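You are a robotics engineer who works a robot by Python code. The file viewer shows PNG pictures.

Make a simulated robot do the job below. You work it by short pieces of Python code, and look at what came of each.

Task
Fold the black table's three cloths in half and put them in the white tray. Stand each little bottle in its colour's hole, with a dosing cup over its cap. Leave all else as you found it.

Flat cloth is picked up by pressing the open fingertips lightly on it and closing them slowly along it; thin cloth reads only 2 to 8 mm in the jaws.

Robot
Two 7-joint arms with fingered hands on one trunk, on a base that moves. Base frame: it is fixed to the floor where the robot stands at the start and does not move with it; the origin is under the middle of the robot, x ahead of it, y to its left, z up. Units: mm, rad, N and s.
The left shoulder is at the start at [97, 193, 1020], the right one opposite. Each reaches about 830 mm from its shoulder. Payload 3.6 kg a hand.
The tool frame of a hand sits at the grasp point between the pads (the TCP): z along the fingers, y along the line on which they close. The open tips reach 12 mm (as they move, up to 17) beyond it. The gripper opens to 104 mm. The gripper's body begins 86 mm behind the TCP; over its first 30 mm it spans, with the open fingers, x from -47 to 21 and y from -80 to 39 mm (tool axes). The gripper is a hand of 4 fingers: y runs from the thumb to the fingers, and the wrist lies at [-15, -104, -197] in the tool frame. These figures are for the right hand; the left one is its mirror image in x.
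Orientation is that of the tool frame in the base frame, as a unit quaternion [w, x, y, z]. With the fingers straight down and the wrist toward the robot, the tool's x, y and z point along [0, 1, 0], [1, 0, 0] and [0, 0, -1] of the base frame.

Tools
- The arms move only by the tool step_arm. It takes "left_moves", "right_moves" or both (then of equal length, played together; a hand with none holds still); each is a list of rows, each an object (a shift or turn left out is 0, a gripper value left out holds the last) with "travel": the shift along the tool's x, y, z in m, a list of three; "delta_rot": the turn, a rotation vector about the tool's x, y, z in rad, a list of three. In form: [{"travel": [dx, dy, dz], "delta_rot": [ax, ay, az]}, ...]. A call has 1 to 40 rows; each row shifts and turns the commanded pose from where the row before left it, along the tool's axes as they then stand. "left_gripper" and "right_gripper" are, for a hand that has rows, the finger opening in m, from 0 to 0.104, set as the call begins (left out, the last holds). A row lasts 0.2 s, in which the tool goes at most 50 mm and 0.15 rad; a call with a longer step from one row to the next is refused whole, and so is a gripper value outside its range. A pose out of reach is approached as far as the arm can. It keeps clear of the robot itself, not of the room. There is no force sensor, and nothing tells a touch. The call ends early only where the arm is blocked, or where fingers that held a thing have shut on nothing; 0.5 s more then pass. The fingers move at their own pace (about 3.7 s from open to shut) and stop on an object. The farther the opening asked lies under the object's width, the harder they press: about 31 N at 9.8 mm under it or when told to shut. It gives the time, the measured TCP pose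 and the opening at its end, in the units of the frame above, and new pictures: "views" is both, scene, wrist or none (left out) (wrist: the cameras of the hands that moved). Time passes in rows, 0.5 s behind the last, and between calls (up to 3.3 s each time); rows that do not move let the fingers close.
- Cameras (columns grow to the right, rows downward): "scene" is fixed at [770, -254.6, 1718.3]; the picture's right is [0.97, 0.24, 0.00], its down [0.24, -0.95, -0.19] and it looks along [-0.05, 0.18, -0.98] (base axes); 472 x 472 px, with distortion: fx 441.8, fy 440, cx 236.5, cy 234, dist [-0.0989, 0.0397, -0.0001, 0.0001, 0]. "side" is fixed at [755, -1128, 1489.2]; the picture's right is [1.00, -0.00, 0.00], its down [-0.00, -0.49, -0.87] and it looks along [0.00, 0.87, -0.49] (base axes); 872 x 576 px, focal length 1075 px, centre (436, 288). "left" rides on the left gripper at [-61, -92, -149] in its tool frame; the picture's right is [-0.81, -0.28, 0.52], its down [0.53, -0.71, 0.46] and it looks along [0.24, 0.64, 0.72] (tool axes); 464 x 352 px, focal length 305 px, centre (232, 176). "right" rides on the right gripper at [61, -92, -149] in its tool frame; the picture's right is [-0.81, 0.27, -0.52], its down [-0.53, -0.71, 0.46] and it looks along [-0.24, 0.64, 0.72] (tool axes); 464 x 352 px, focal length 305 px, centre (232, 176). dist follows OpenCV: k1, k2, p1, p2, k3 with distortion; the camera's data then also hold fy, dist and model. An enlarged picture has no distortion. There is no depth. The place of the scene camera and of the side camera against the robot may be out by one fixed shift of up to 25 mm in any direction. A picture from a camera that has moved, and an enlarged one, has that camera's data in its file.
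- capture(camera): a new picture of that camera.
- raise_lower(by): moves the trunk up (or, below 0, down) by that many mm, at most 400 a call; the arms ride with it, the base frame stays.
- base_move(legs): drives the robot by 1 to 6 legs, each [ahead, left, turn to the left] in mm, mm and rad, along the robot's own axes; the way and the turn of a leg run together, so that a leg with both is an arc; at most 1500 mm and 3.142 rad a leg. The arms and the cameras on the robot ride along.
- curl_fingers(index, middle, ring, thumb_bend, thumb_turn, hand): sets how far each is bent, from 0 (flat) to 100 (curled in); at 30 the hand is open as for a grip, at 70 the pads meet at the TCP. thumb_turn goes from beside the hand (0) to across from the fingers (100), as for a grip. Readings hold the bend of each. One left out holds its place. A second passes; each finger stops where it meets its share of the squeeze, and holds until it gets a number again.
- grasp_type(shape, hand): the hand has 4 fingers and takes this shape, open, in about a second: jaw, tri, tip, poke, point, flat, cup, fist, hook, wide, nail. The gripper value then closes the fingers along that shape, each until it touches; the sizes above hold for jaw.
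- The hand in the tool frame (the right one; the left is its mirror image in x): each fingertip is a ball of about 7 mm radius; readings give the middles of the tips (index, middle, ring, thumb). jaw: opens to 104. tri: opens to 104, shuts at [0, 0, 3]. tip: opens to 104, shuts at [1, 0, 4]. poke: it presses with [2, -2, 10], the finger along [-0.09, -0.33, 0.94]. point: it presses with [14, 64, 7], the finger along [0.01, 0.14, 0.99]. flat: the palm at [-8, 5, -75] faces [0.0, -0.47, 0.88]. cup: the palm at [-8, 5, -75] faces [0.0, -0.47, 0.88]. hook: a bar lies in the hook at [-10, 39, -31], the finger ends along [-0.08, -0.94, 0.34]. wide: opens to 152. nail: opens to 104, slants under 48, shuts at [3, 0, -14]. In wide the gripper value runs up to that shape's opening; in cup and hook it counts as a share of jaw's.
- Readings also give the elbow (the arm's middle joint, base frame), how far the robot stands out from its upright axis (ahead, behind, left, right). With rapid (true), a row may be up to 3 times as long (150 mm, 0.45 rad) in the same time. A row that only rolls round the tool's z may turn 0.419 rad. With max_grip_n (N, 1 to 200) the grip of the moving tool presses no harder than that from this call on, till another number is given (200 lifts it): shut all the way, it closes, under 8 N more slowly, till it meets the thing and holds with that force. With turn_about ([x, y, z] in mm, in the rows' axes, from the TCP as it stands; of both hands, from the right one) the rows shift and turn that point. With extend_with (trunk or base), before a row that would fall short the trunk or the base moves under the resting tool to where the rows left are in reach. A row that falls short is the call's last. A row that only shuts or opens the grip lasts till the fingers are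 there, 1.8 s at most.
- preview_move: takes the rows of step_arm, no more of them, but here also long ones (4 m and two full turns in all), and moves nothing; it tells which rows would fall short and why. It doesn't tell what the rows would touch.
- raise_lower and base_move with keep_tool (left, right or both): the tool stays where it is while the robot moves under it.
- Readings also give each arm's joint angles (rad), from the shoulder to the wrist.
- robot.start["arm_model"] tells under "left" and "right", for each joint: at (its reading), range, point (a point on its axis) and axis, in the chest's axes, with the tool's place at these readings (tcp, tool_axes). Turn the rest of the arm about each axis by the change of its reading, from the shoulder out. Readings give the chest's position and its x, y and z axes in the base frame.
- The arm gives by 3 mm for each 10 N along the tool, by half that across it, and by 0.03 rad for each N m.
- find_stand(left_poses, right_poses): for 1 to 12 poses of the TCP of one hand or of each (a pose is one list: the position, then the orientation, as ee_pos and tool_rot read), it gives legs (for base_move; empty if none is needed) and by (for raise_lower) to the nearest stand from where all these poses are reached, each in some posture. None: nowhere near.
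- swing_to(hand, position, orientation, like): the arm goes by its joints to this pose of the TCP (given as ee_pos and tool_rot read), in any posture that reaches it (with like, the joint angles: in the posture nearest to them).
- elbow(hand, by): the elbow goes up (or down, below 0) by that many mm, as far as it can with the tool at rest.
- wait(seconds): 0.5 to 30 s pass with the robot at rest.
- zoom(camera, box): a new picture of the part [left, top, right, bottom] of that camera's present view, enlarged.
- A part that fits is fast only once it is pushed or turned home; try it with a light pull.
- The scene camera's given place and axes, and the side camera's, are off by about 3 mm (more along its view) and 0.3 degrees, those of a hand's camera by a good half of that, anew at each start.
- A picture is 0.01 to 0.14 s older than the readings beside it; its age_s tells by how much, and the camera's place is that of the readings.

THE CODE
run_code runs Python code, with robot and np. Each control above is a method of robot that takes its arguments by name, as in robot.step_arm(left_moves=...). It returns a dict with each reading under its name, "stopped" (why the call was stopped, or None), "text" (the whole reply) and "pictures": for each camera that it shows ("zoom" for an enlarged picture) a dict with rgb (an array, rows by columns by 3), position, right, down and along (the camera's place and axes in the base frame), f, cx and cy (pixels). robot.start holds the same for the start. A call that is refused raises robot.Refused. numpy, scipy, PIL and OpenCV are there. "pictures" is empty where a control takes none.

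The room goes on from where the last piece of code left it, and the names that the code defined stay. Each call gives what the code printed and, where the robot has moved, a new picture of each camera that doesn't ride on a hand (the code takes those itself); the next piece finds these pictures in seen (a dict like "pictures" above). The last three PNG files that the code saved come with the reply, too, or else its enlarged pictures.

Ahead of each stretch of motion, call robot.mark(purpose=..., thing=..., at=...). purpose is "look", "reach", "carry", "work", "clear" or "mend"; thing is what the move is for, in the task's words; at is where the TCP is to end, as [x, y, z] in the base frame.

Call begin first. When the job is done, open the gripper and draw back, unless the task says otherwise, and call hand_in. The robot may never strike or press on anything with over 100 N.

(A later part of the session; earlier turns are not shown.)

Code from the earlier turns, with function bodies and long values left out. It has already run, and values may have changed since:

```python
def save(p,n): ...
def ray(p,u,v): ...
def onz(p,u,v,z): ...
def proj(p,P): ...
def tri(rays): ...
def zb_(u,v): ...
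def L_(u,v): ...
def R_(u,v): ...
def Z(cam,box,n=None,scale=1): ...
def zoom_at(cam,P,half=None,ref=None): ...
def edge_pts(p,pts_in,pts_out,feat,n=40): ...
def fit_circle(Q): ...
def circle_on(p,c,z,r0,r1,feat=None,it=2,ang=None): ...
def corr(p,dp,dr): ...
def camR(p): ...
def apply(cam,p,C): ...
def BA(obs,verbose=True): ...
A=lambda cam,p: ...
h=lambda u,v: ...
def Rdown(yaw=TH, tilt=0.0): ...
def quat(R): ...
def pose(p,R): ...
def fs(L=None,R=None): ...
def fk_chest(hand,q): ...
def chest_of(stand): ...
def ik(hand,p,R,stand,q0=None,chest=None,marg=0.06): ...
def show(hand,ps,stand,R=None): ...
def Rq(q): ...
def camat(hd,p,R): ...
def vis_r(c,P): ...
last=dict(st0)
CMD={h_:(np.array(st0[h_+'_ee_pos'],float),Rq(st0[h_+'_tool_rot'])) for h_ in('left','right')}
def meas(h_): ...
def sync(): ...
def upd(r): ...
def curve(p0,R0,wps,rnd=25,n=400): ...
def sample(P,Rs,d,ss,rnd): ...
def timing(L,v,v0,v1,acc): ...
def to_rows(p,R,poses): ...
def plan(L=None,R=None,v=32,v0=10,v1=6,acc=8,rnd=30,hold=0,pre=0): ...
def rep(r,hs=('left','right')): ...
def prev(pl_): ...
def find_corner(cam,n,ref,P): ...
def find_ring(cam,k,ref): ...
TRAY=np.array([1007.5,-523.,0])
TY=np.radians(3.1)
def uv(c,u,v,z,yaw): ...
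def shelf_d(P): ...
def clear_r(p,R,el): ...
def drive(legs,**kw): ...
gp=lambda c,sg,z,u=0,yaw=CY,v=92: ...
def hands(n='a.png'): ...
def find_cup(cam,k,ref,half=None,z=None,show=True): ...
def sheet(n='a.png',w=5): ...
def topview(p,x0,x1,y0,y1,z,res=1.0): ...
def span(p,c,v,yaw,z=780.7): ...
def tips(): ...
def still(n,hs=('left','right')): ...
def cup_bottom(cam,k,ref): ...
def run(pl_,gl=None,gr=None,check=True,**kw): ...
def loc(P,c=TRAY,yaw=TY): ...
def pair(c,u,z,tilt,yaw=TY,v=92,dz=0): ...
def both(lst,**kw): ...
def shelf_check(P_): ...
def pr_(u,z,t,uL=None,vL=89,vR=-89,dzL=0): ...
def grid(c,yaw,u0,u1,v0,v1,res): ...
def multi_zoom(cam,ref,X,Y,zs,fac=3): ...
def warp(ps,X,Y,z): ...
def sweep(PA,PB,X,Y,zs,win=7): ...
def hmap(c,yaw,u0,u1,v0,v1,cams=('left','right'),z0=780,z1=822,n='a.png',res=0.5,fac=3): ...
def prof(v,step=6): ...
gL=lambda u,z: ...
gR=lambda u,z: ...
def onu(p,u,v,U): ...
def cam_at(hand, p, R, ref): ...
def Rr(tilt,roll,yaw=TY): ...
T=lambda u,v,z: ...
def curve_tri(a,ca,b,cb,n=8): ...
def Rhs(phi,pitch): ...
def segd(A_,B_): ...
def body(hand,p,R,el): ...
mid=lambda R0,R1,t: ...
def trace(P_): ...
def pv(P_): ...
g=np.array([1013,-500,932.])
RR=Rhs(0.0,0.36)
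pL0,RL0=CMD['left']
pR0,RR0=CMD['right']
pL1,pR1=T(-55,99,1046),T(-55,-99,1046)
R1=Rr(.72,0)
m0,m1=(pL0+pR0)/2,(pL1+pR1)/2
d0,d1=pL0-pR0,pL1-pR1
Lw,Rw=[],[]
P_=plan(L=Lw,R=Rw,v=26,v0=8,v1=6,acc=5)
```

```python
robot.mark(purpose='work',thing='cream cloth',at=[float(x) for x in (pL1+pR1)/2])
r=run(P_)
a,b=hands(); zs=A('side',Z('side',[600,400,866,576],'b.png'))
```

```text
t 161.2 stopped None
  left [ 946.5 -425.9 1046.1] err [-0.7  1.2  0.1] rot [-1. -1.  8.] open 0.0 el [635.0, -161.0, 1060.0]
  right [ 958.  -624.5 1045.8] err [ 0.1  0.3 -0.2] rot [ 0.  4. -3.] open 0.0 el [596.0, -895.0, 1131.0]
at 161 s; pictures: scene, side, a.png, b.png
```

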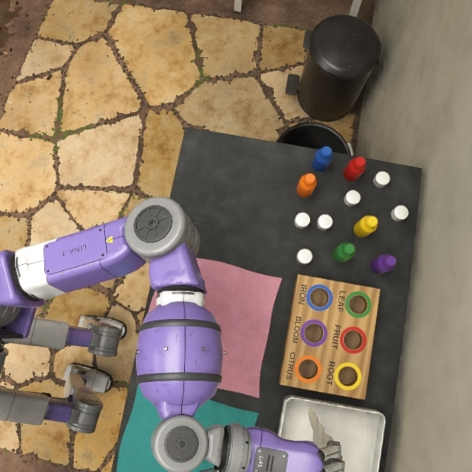

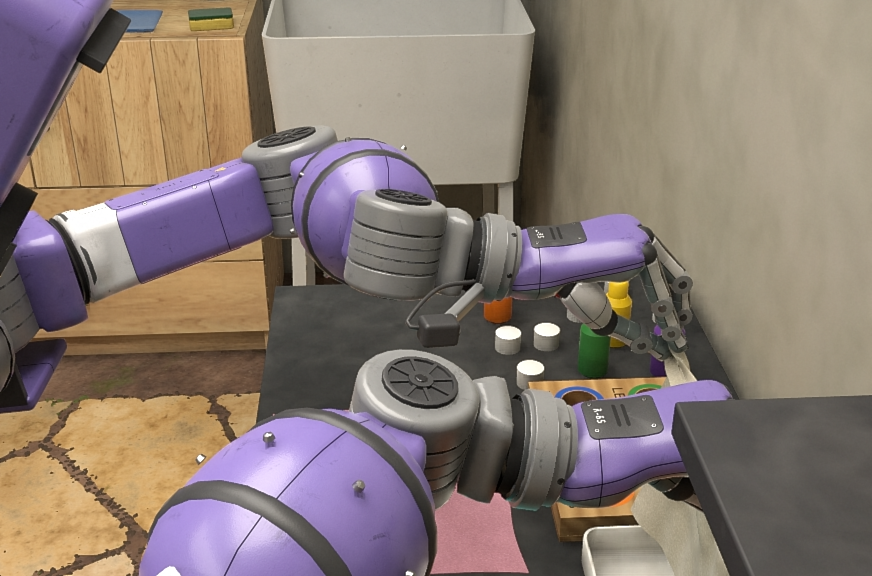

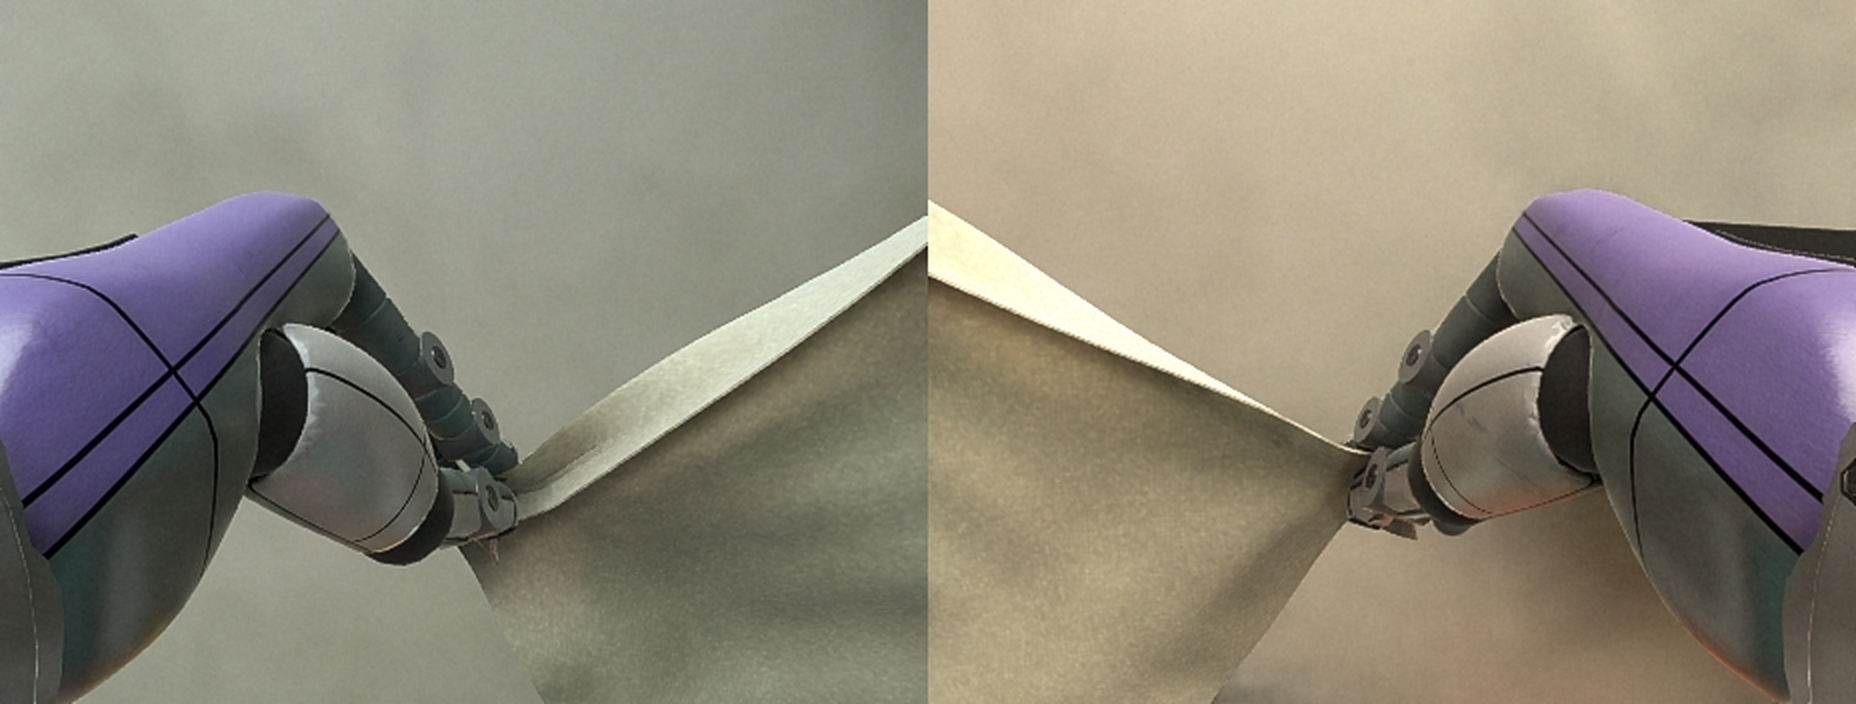

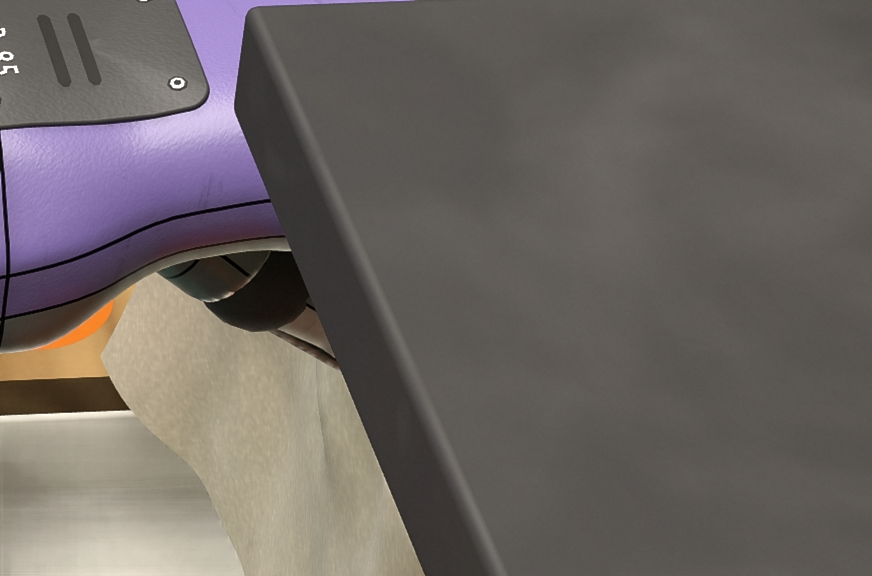

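```python
zs=A('side',Z('side',[600,460,776,576],'b.png')); zc=A('scene',Z('scene',[280,392,360,472],'c.png',2))
```

```text
at 161 s; pictures: b.png, c.png
```

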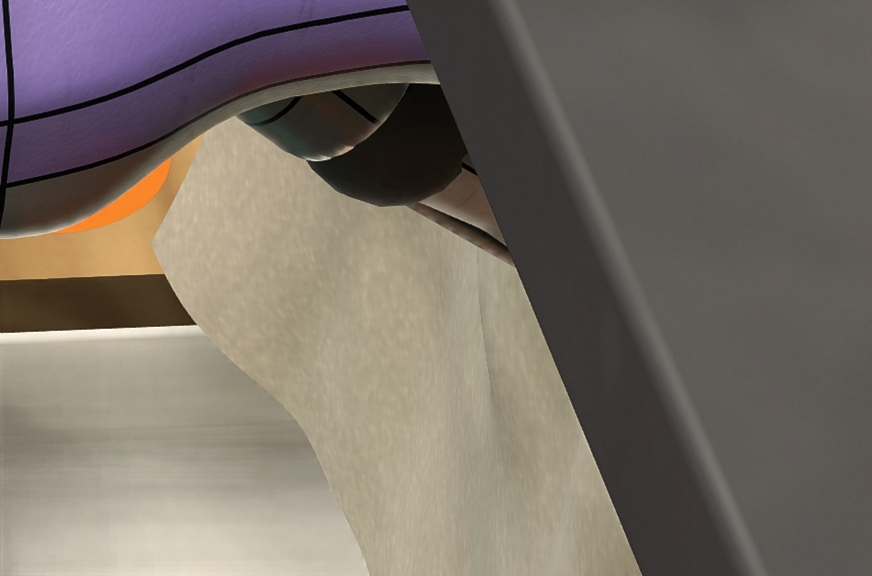

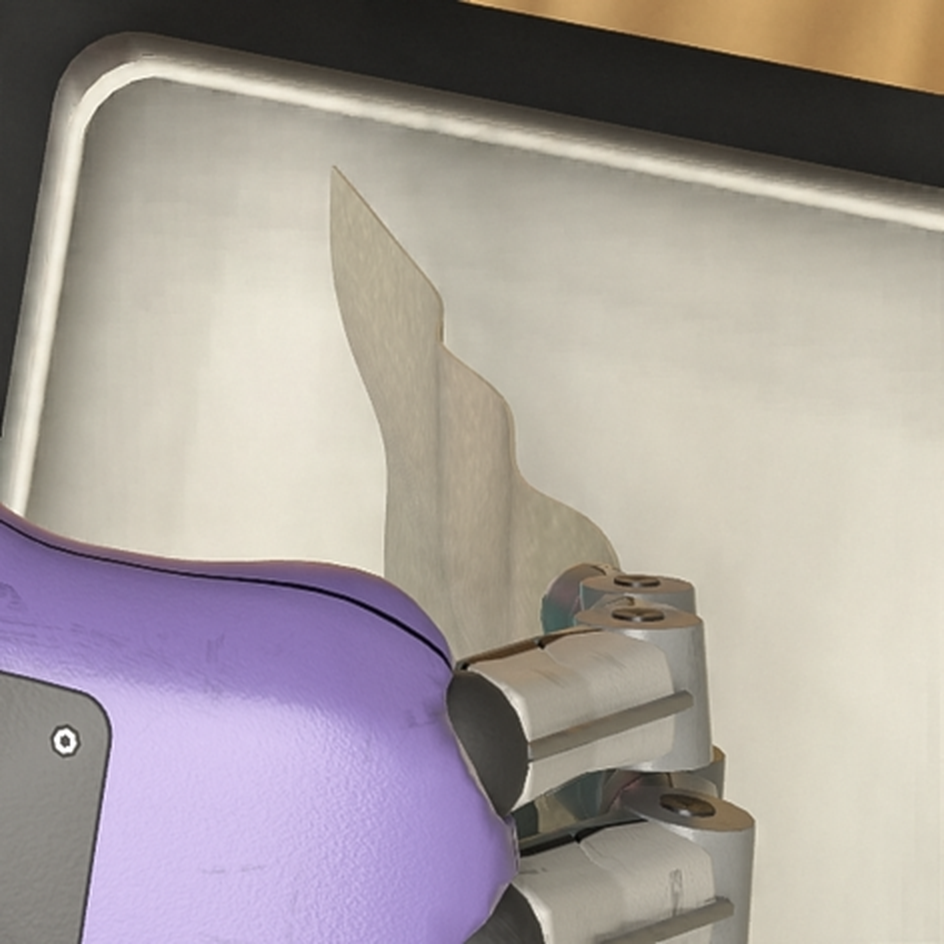

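```python
P,e=tri([ray(zs,152,243),ray(zc,*h(333,166))]); print(loc(P),P,e)
print(curve_tri(zs,[(152,243),(200,330),(300,425),(370,575)],zc,[h(*x) for x in [(333,166),(333,270),(385,440),(385,570)]]).round(0))
a=A('left',a);b=A('right',b)
for U in(-65,-55,-45): print(U,onu(a,*h(497,563),U).round(0),onu(b,*h(1417-928,538),U).round(0),onu(b,*h(1215-928,700),U).round(0),onu(a,*h(540,700),U).round(0))
```

```text
[-59.5 143.2] [ 940.3 -383.3  840.5] [0.0, 0.0]
[[-60. 143. 841.   0.]
 [-57. 130. 840.   0.]
 [-54. 121. 837.   0.]
 [-48. 110. 837.   0.]
 [-43. 101. 837.   0.]
 [-42.  89. 836.   0.]
 [-39.  80. 833.   0.]
 [-36.  77. 823.   1.]]
-65 [ -65.  108. 1022.] [ -65. -115. 1037.] [-65. -94. 962.] [-65. 123. 977.]
-55 [ -55.  113. 1017.] [ -55. -120. 1033.] [-55. -97. 954.] [-55. 129. 969.]
-45 [ -45.  117. 1013.] [ -45. -125. 1029.] [ -45. -101.  945.] [-45. 134. 961.]
at 161 s; pictures: none, as the robot has not moved
```

```python
def W(uL,zL,uR,zR,t,vL=98,vR=-98): R=Rr(t,0); return (T(uL,vL,zL),R),(T(uR,vR,zR),R)
P_=both([W(-64,1012,-64,1033,.68),W(-66,996,-66,1017,.66),W(-46,976,-46,997,.62),W(58,881,58,902,.45)],v=16,v0=6,v1=6,acc=4,rnd=12)
print(len(P_['left']),shelf_check(P_))
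r=run(P_)
a,b=hands(); zc=A('scene',Z('scene',[272,352,392,472],'c.png',2))
```

```text
16 99.3685065041023
t 165.1 stopped None
  left [1059.8 -420.6  881.3] err [-0.3  1.4  0.3] rot [-2.  2.  4.] open 0.0 el [665.0, -222.0, 1004.0]
  right [1070.7 -617.   901.9] err [-0.   0.7 -0.1] rot [-4.  0. -3.] open 0.0 el [661.0, -811.0, 1073.0]
at 165 s; pictures: scene, side, a.png, c.png
```

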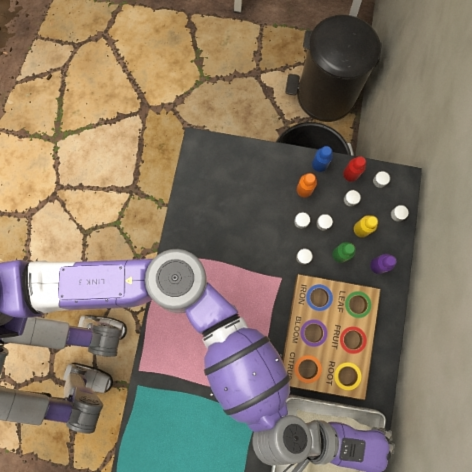

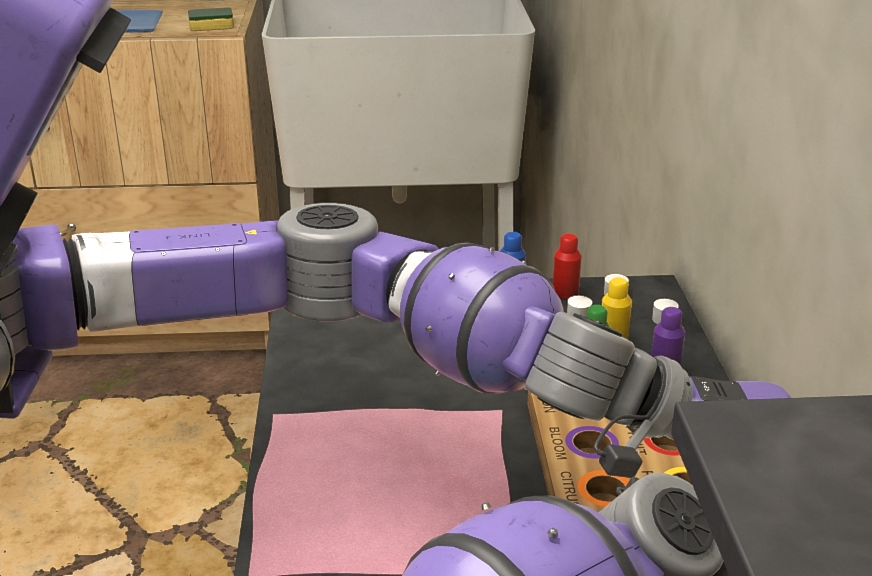

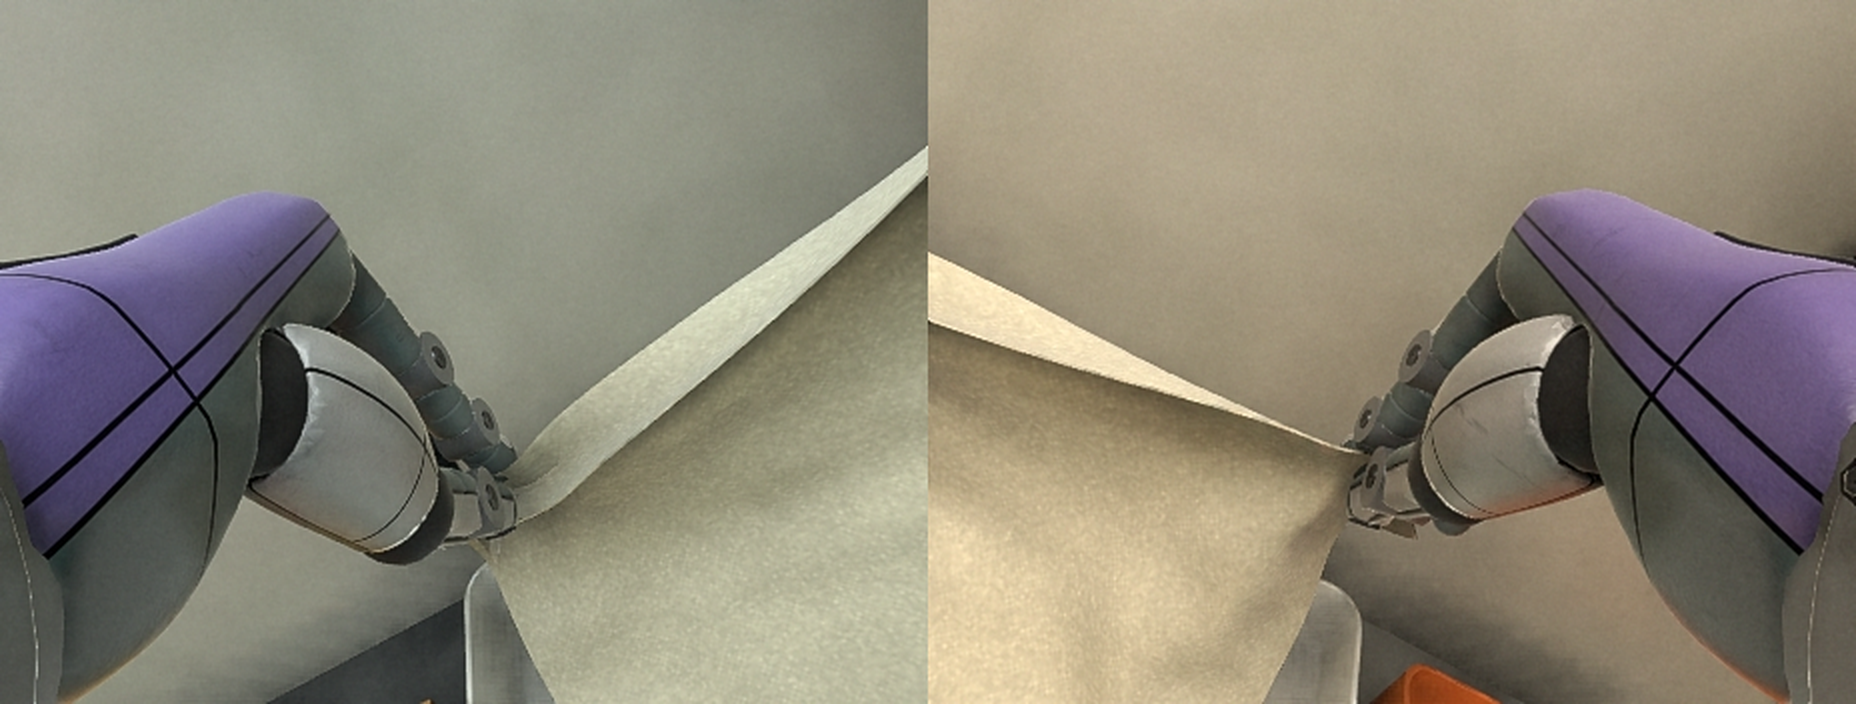

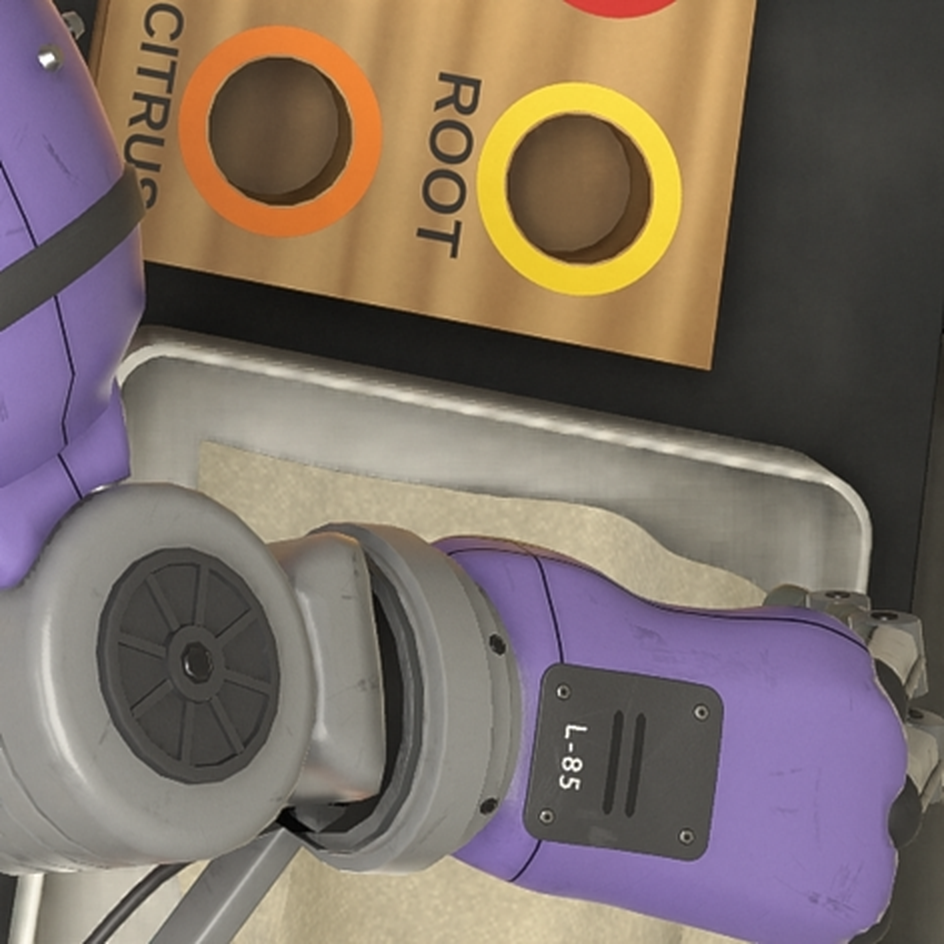

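```python
for x in [(203,440),(450,488),(600,508),(160,920)]: print(loc(onz(zc,*h(*x),785)).round(1))
e0=loc(onz(zc,*h(203,440),785))[0]; sp=e0+115; print(e0,sp)
P_=both([W(sp-27,866,sp-33,886,.43),W(sp-50,848,sp-66,860,.4),W(sp-61,828,sp-81,833,.38)],v=14,v0=6,v1=6,acc=4,rnd=15)
r=run(P_)
a,b=hands()
```

```text
[-70.2 123.7]
[ -3.2 124. ]
[ 36.9 126.4]
[-62.4   4.3]
-70.16357935285473 44.836420647145275
t 167.8 stopped None
  left [ 985.4 -424.7  828.4] err [-0.7  1.3  0.4] rot [-1.  0.  5.] open 0.0 el [647.0, -183.0, 981.0]
  right [ 976.4 -622.2  832.8] err [-0.3  0.6 -0.2] rot [-3.  3. -1.] open 0.0 el [638.0, -867.0, 1057.0]
at 168 s; pictures: scene, side, a.png
```

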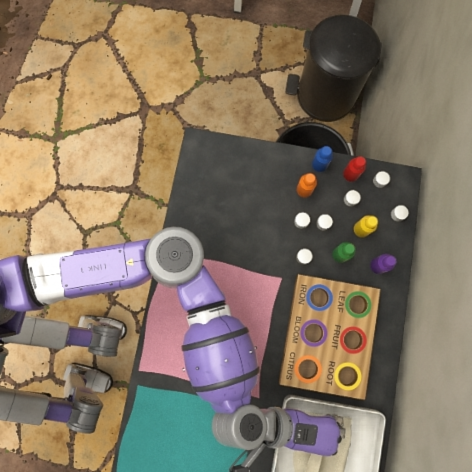

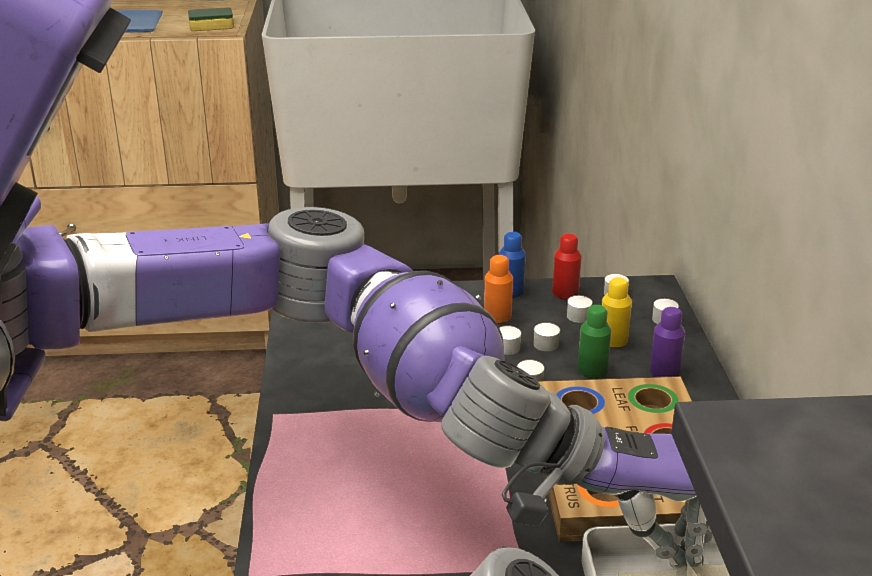

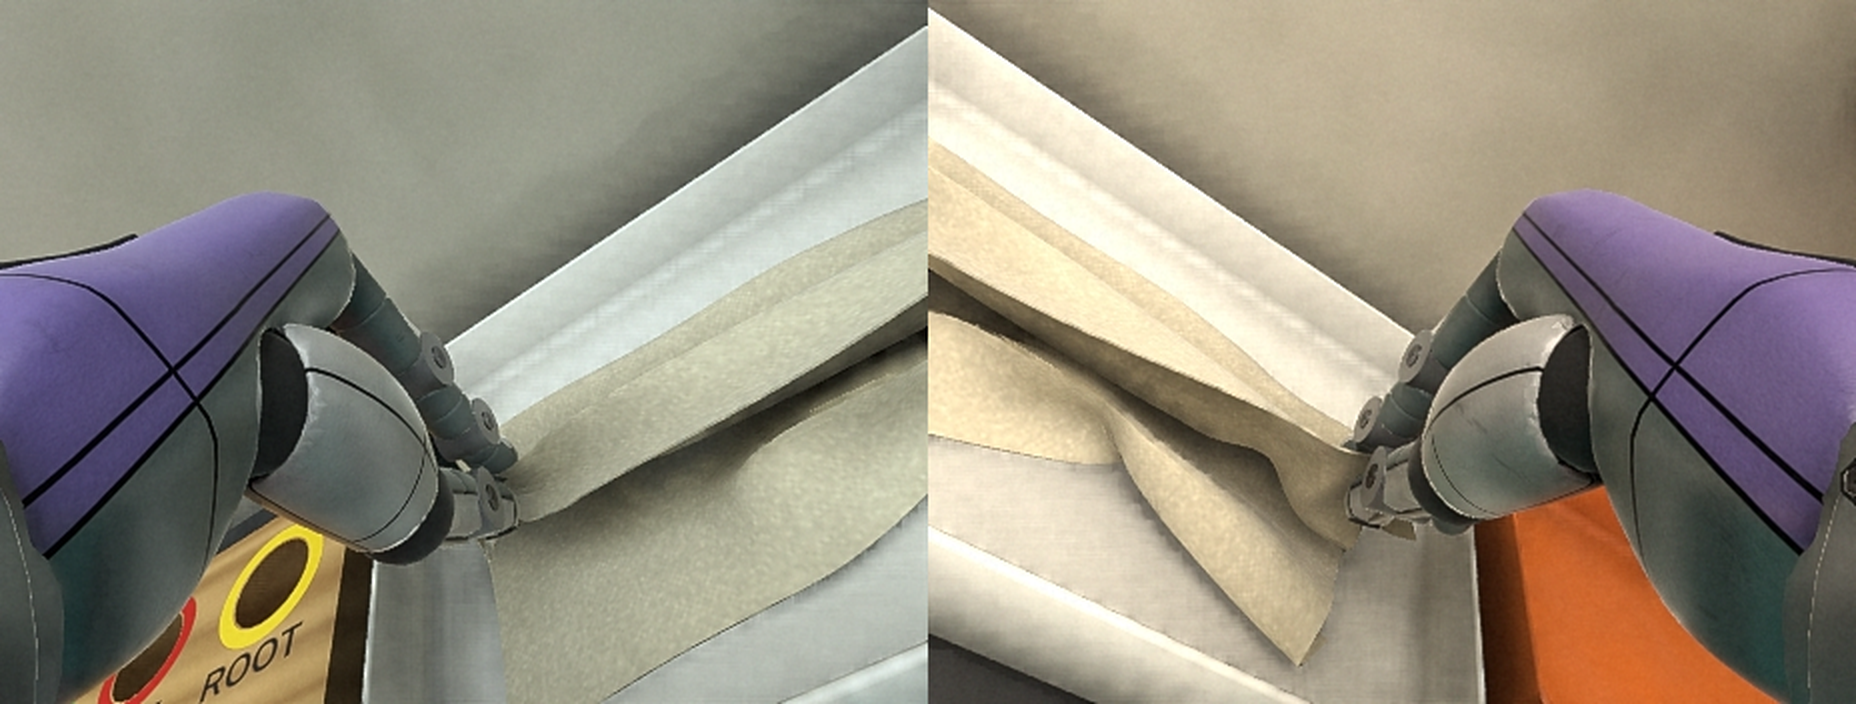

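```python
a=A('left',a);b=A('right',b)
for x in [(1300,665),(1200,565),(1122,462),(1050,458),(930,437),(1340,560)]: print('R',x,loc(onz(b,*h(x[0]-928,x[1]),785)).round(0))
for x in [(605,700),(830,572),(925,495),(510,700),(495,570)]: print('L',x,loc(onz(a,*h(*x),785)).round(0))
Z('right',[0,130,250,352],'b.png',2)
us,vs,Hm,Sc=hmap(TRAY,TY,-100,100,-150,150,z0=782,z1=840,n='c.png')
```

```text
R (1300, 665) [ -70. -105.]
R (1200, 565) [-56. -67.]
R (1122, 462) [-36. -33.]
R (1050, 458) [-47. -16.]
R (930, 437) [-58.  10.]
R (1340, 560) [ -29. -112.]
L (605, 700) [-68.  95.]
L (830, 572) [-62.  32.]
L (925, 495) [-55.   4.]
L (510, 700) [-57. 122.]
L (495, 570) [-12. 122.]
at 168 s; pictures: b.png, c.png
```

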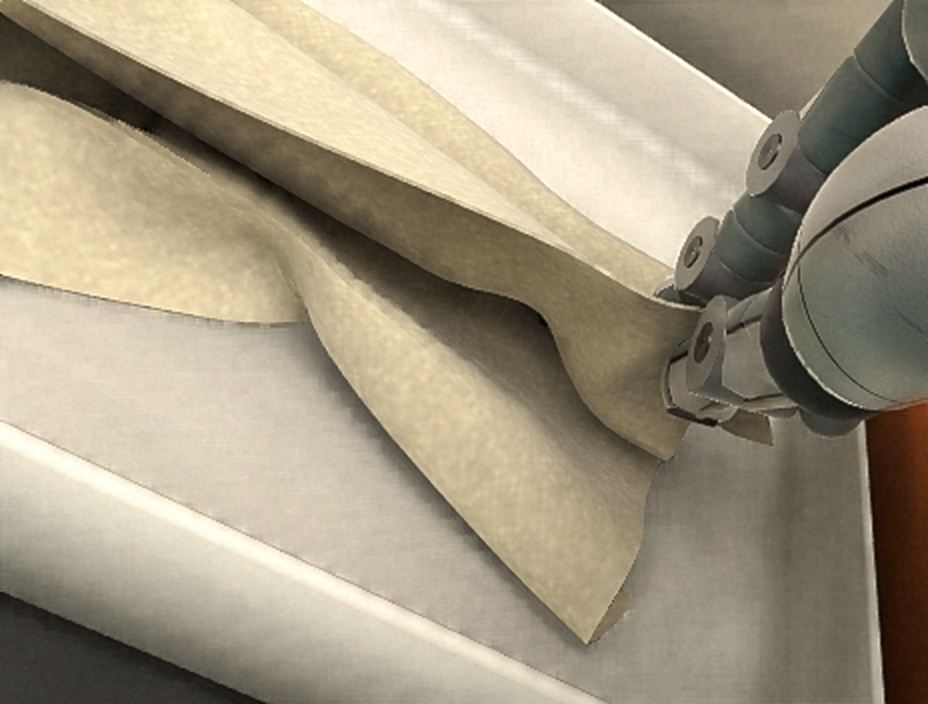

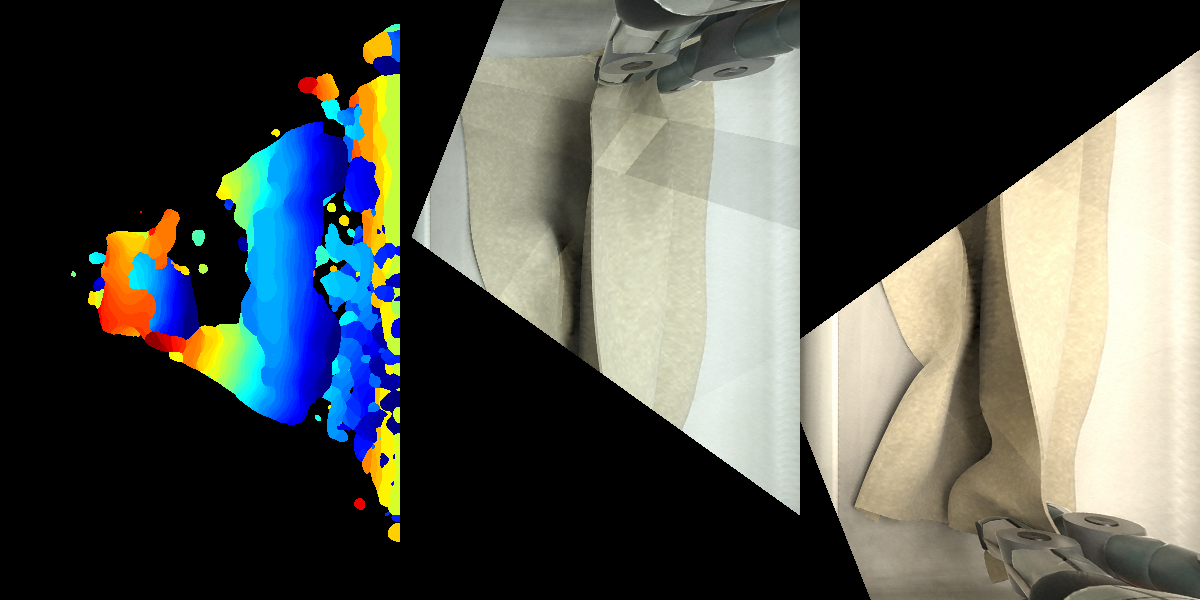

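```python
for (u,z,t) in [(-50,1022,.3),(-50,1022,.15),(-10,990,.35),(20,950,.3),(40,920,.3),(20,900,.3)]:
    cR=cam_at('right',T(u,-98,z),Rr(t,0),b); cL=cam_at('left',T(u,98,z-21),Rr(t,0),a)
    P_={'right':[(T(u,-98,z),Rr(t,0))]}
    print((u,z,t),[proj(c,T(uu,-120,785)).round(0).tolist() for c in(cR,cL) for uu in(-70,-30)],round(shelf_check(P_)))
```

```text
(-50, 1022, 0.3) [[102.0, 400.0], [119.0, 356.0], [659.0, 273.0], [597.0, 233.0]] 68
(-50, 1022, 0.15) [[118.0, 360.0], [134.0, 322.0], [607.0, 240.0], [558.0, 205.0]] 59
(-10, 990, 0.35) [[88.0, 464.0], [110.0, 402.0], [785.0, 315.0], [683.0, 259.0]] 69
(20, 950, 0.3) [[92.0, 495.0], [118.0, 419.0], [897.0, 325.0], [749.0, 252.0]] 70
(40, 920, 0.3) [[93.0, 541.0], [123.0, 445.0], [1073.0, 348.0], [842.0, 250.0]] 89
(20, 900, 0.3) [[123.0, 484.0], [147.0, 400.0], [976.0, 264.0], [780.0, 192.0]] 109
at 168 s; pictures: none, as the robot has not moved
```

```python
robot.mark(purpose='mend',thing='cream cloth',at=[float(x) for x in T(58,0,892)])
P_=both([W(15,872,10,888,.42),W(8,932,8,953,.52),W(-40,972,-45,1000,.6,97,-98),W(-66,988,-94,1026,.6,94,-98)],v=24,v0=8,v1=6,acc=5,rnd=25,hold=2)
print(len(P_['left']),shelf_check(P_))
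r=run(P_)
zc=A('scene',Z('scene',[272,352,392,472],'c.png',2)); a,b=hands()
```

```text
17 114.21537223120454
t 171.3 stopped None
  left [ 936.6 -432.   988.2] err [0.1 0.7 0.2] rot [-2. -1.  1.] open 0.0 el [637.0, -161.0, 1043.0]
  right [ 919.6 -624.9 1026.6] err [0.7 1.  0.6] rot [-1. -0. -3.] open 0.0 el [589.0, -907.0, 1124.0]
at 172 s; pictures: scene, side, c.png, a.png
```

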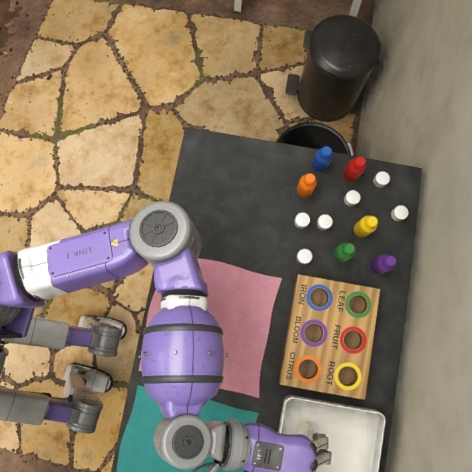

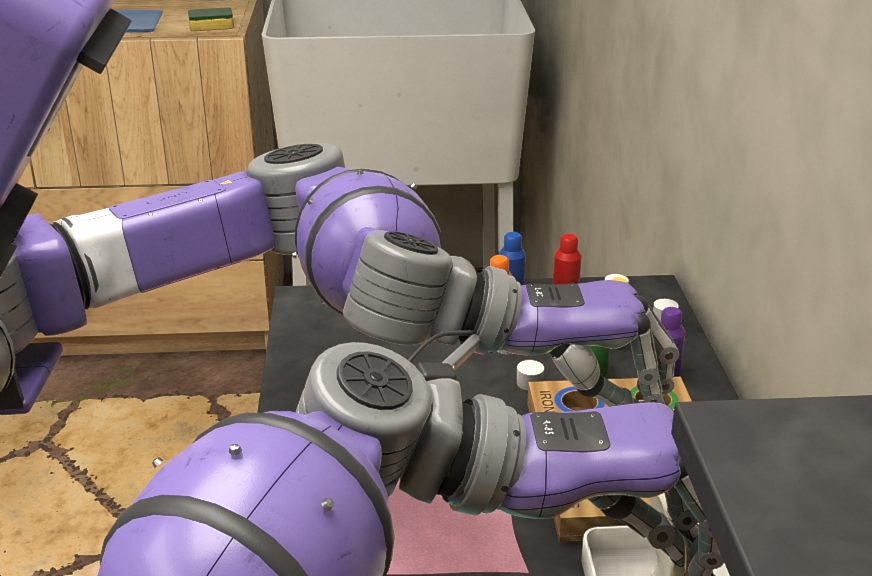

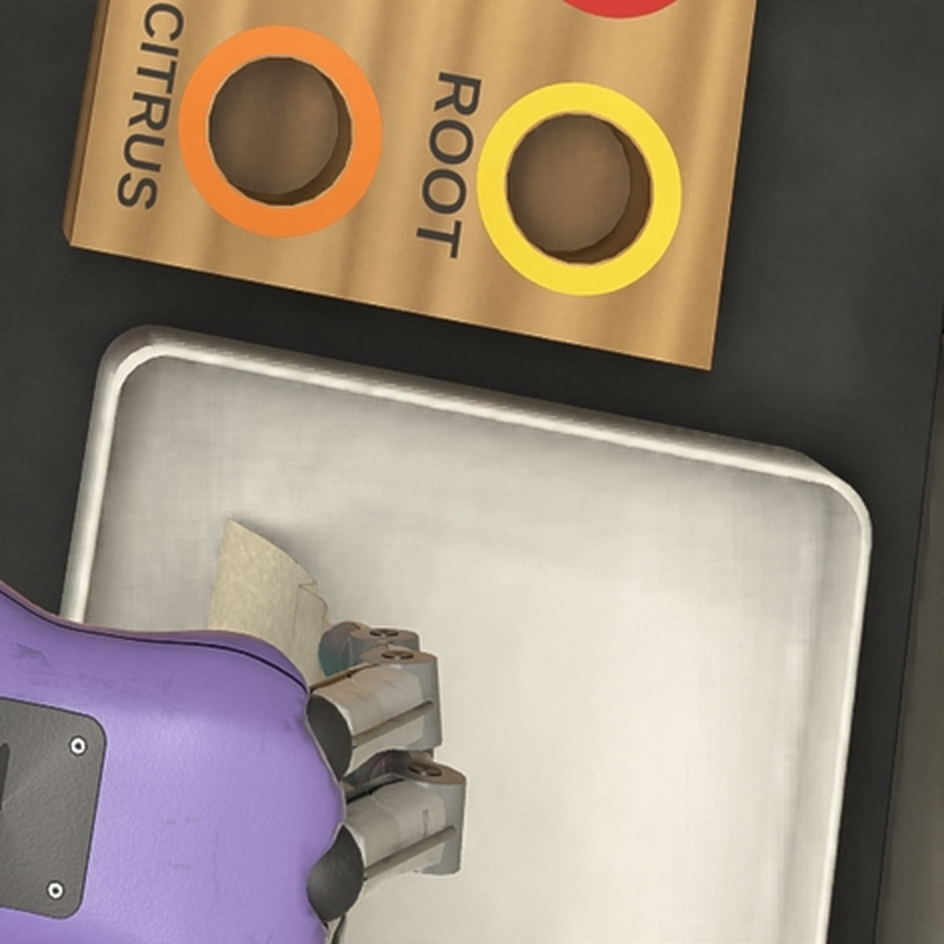

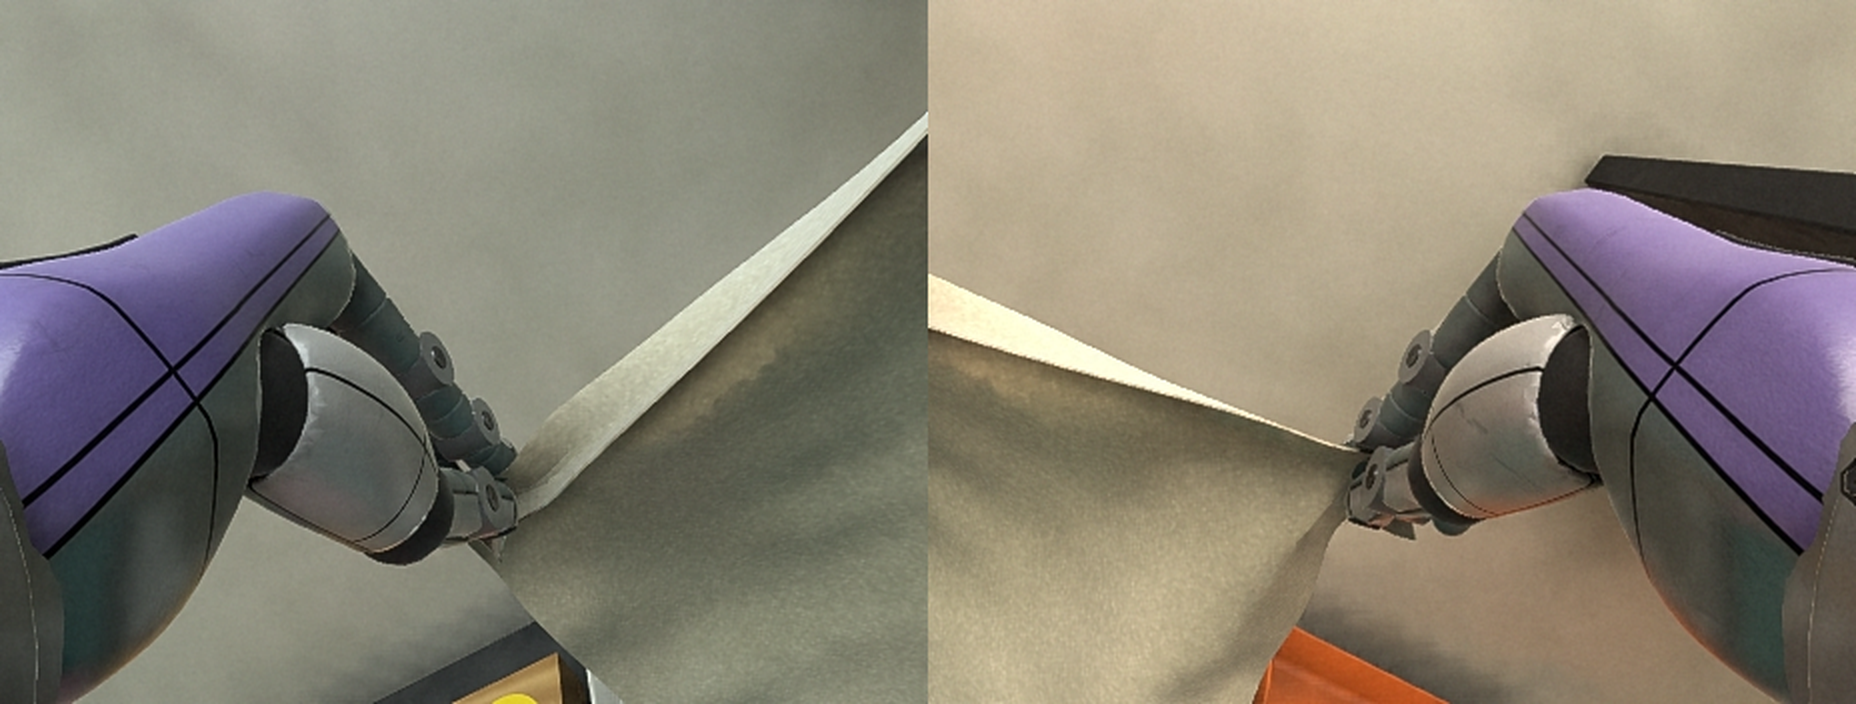

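```python
robot.mark(purpose='work',thing='cream cloth',at=[float(x) for x in T(-25,0,830)])
P_=both([W(-58,990,-80,1013,.6,100,-95),W(-8,977,-12,998,.6,100,-96),W(66,881,66,902,.45,99,-97)],v=17,v0=6,v1=8,acc=4,rnd=20)
print(len(P_['left']),shelf_check(P_))
r=run(P_)
zc=A('scene',Z('scene',[272,352,392,472],'c.png',2)); a,b=hands()
```

```text
15 105.17338813548628
t 175.4 stopped None
  left [1067.8 -419.   881.1] err [-0.2  1.6  0.1] rot [-3. -2.  3.] open 0.0 el [667.0, -227.0, 1003.0]
  right [1078.5 -615.6  901.9] err [-0.1  0.7 -0.1] rot [-5. -3.  1.] open 0.0 el [665.0, -807.0, 1062.0]
at 175 s; pictures: scene, side, c.png, a.png
```

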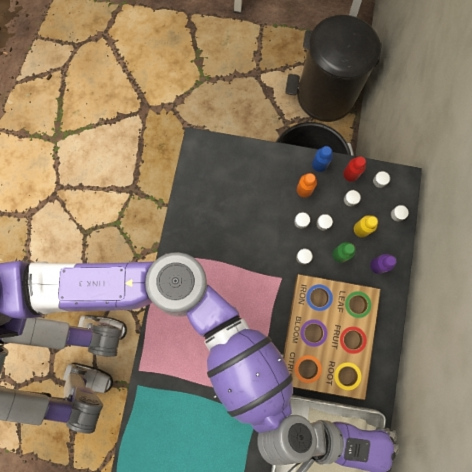

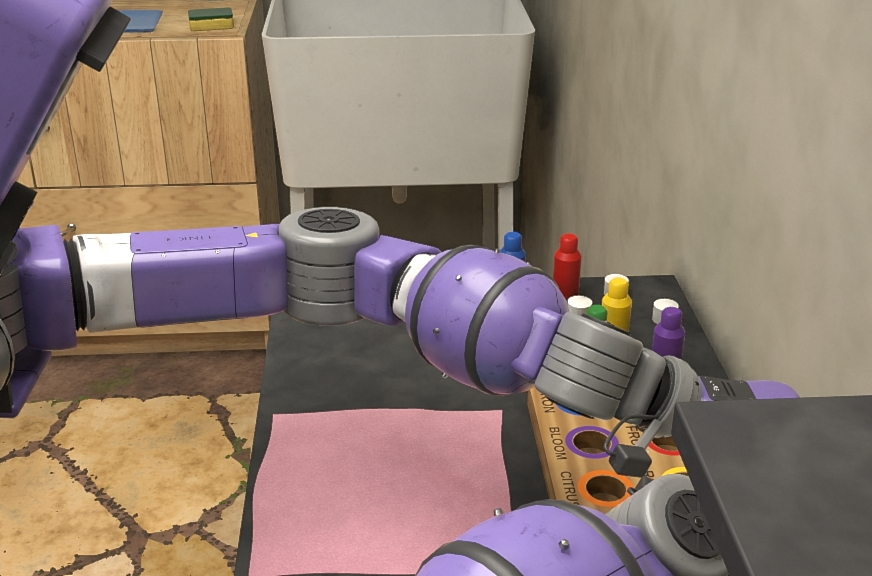

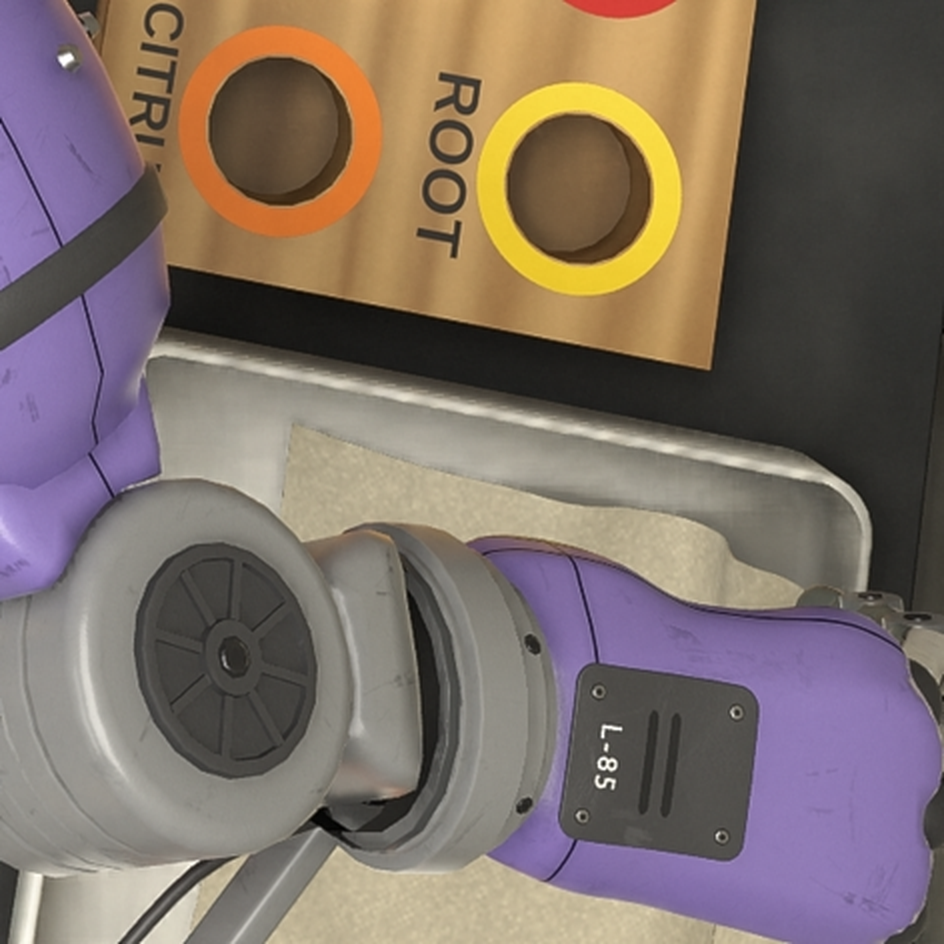

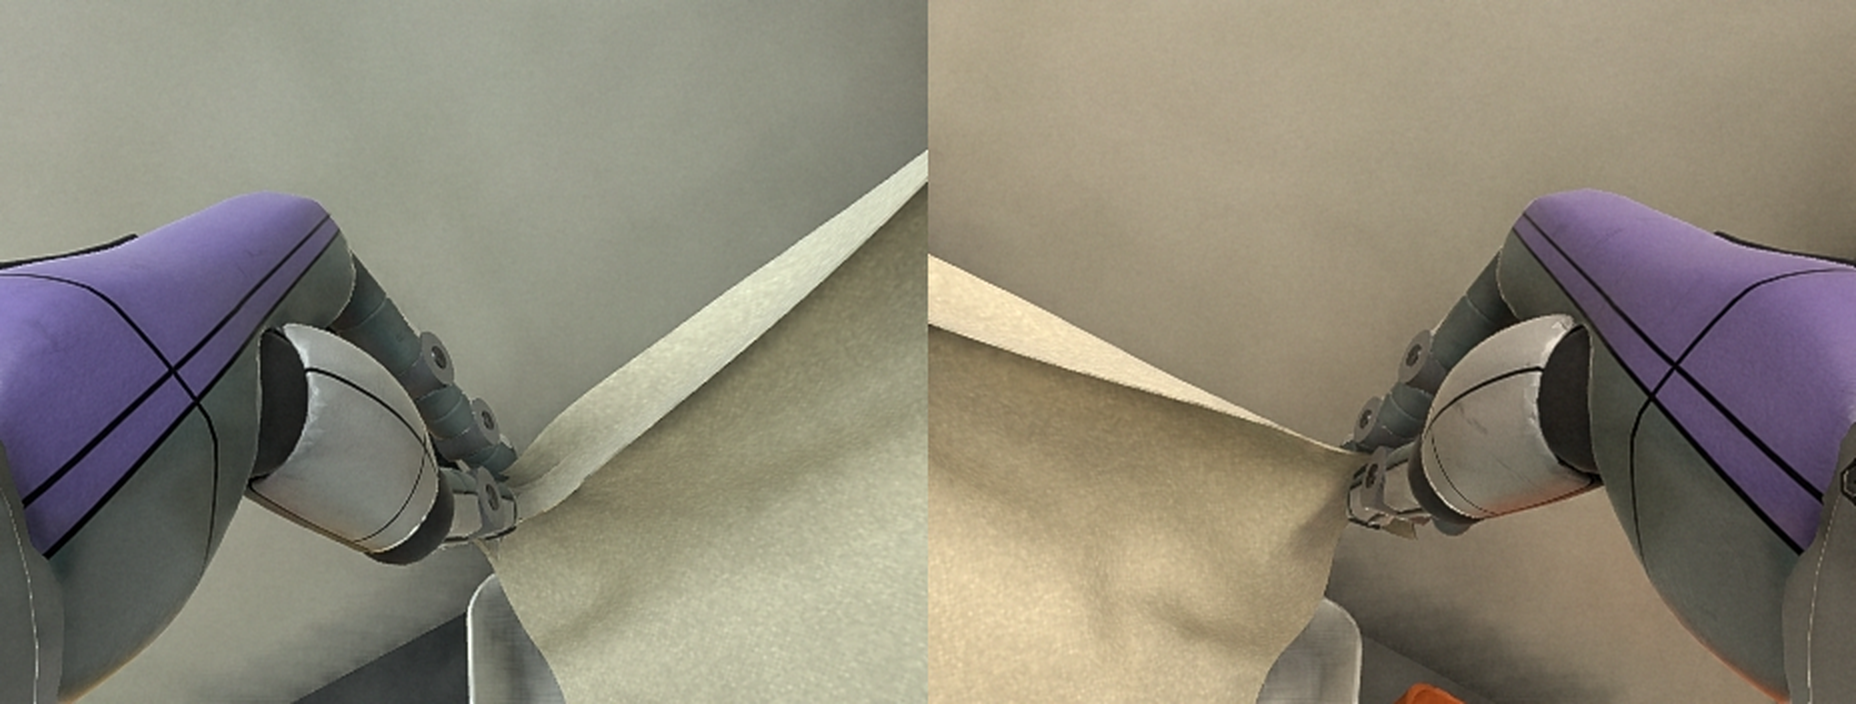

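```python
for x in [(293,425),(450,472),(680,517),(282,510),(198,885),(192,930)]: print(loc(onz(zc,*h(*x),785)).round(1))
sp=64
P_=both([W(sp-27,866,sp-33,886,.43,100,-96),W(sp-50,848,sp-66,860,.4,101,-95),W(sp-61,828,sp-81,833,.36,102,-94)],v=14,v0=6,v1=6,acc=4,rnd=15)
r=run(P_)
a,b=hands(); a=A('left',a);b=A('right',b)
```

```text
[-47. 132.]
[ -3.8 128. ]
[ 58.2 128.1]
[-46.6 110.2]
[-54.   14.5]
[-53.8   3.4]
t 177.8 stopped None
  left [1004.8 -419.9  828.7] err [-0.2  1.1  0.7] rot [-2. -2.  6.] open 0.0 el [651.0, -193.0, 982.0]
  right [ 995.6 -617.3  833.1] err [-0.   0.5  0.1] rot [ 0.  0. -1.] open 0.0 el [645.0, -855.0, 1047.0]
at 178 s; pictures: scene, side, a.png
```

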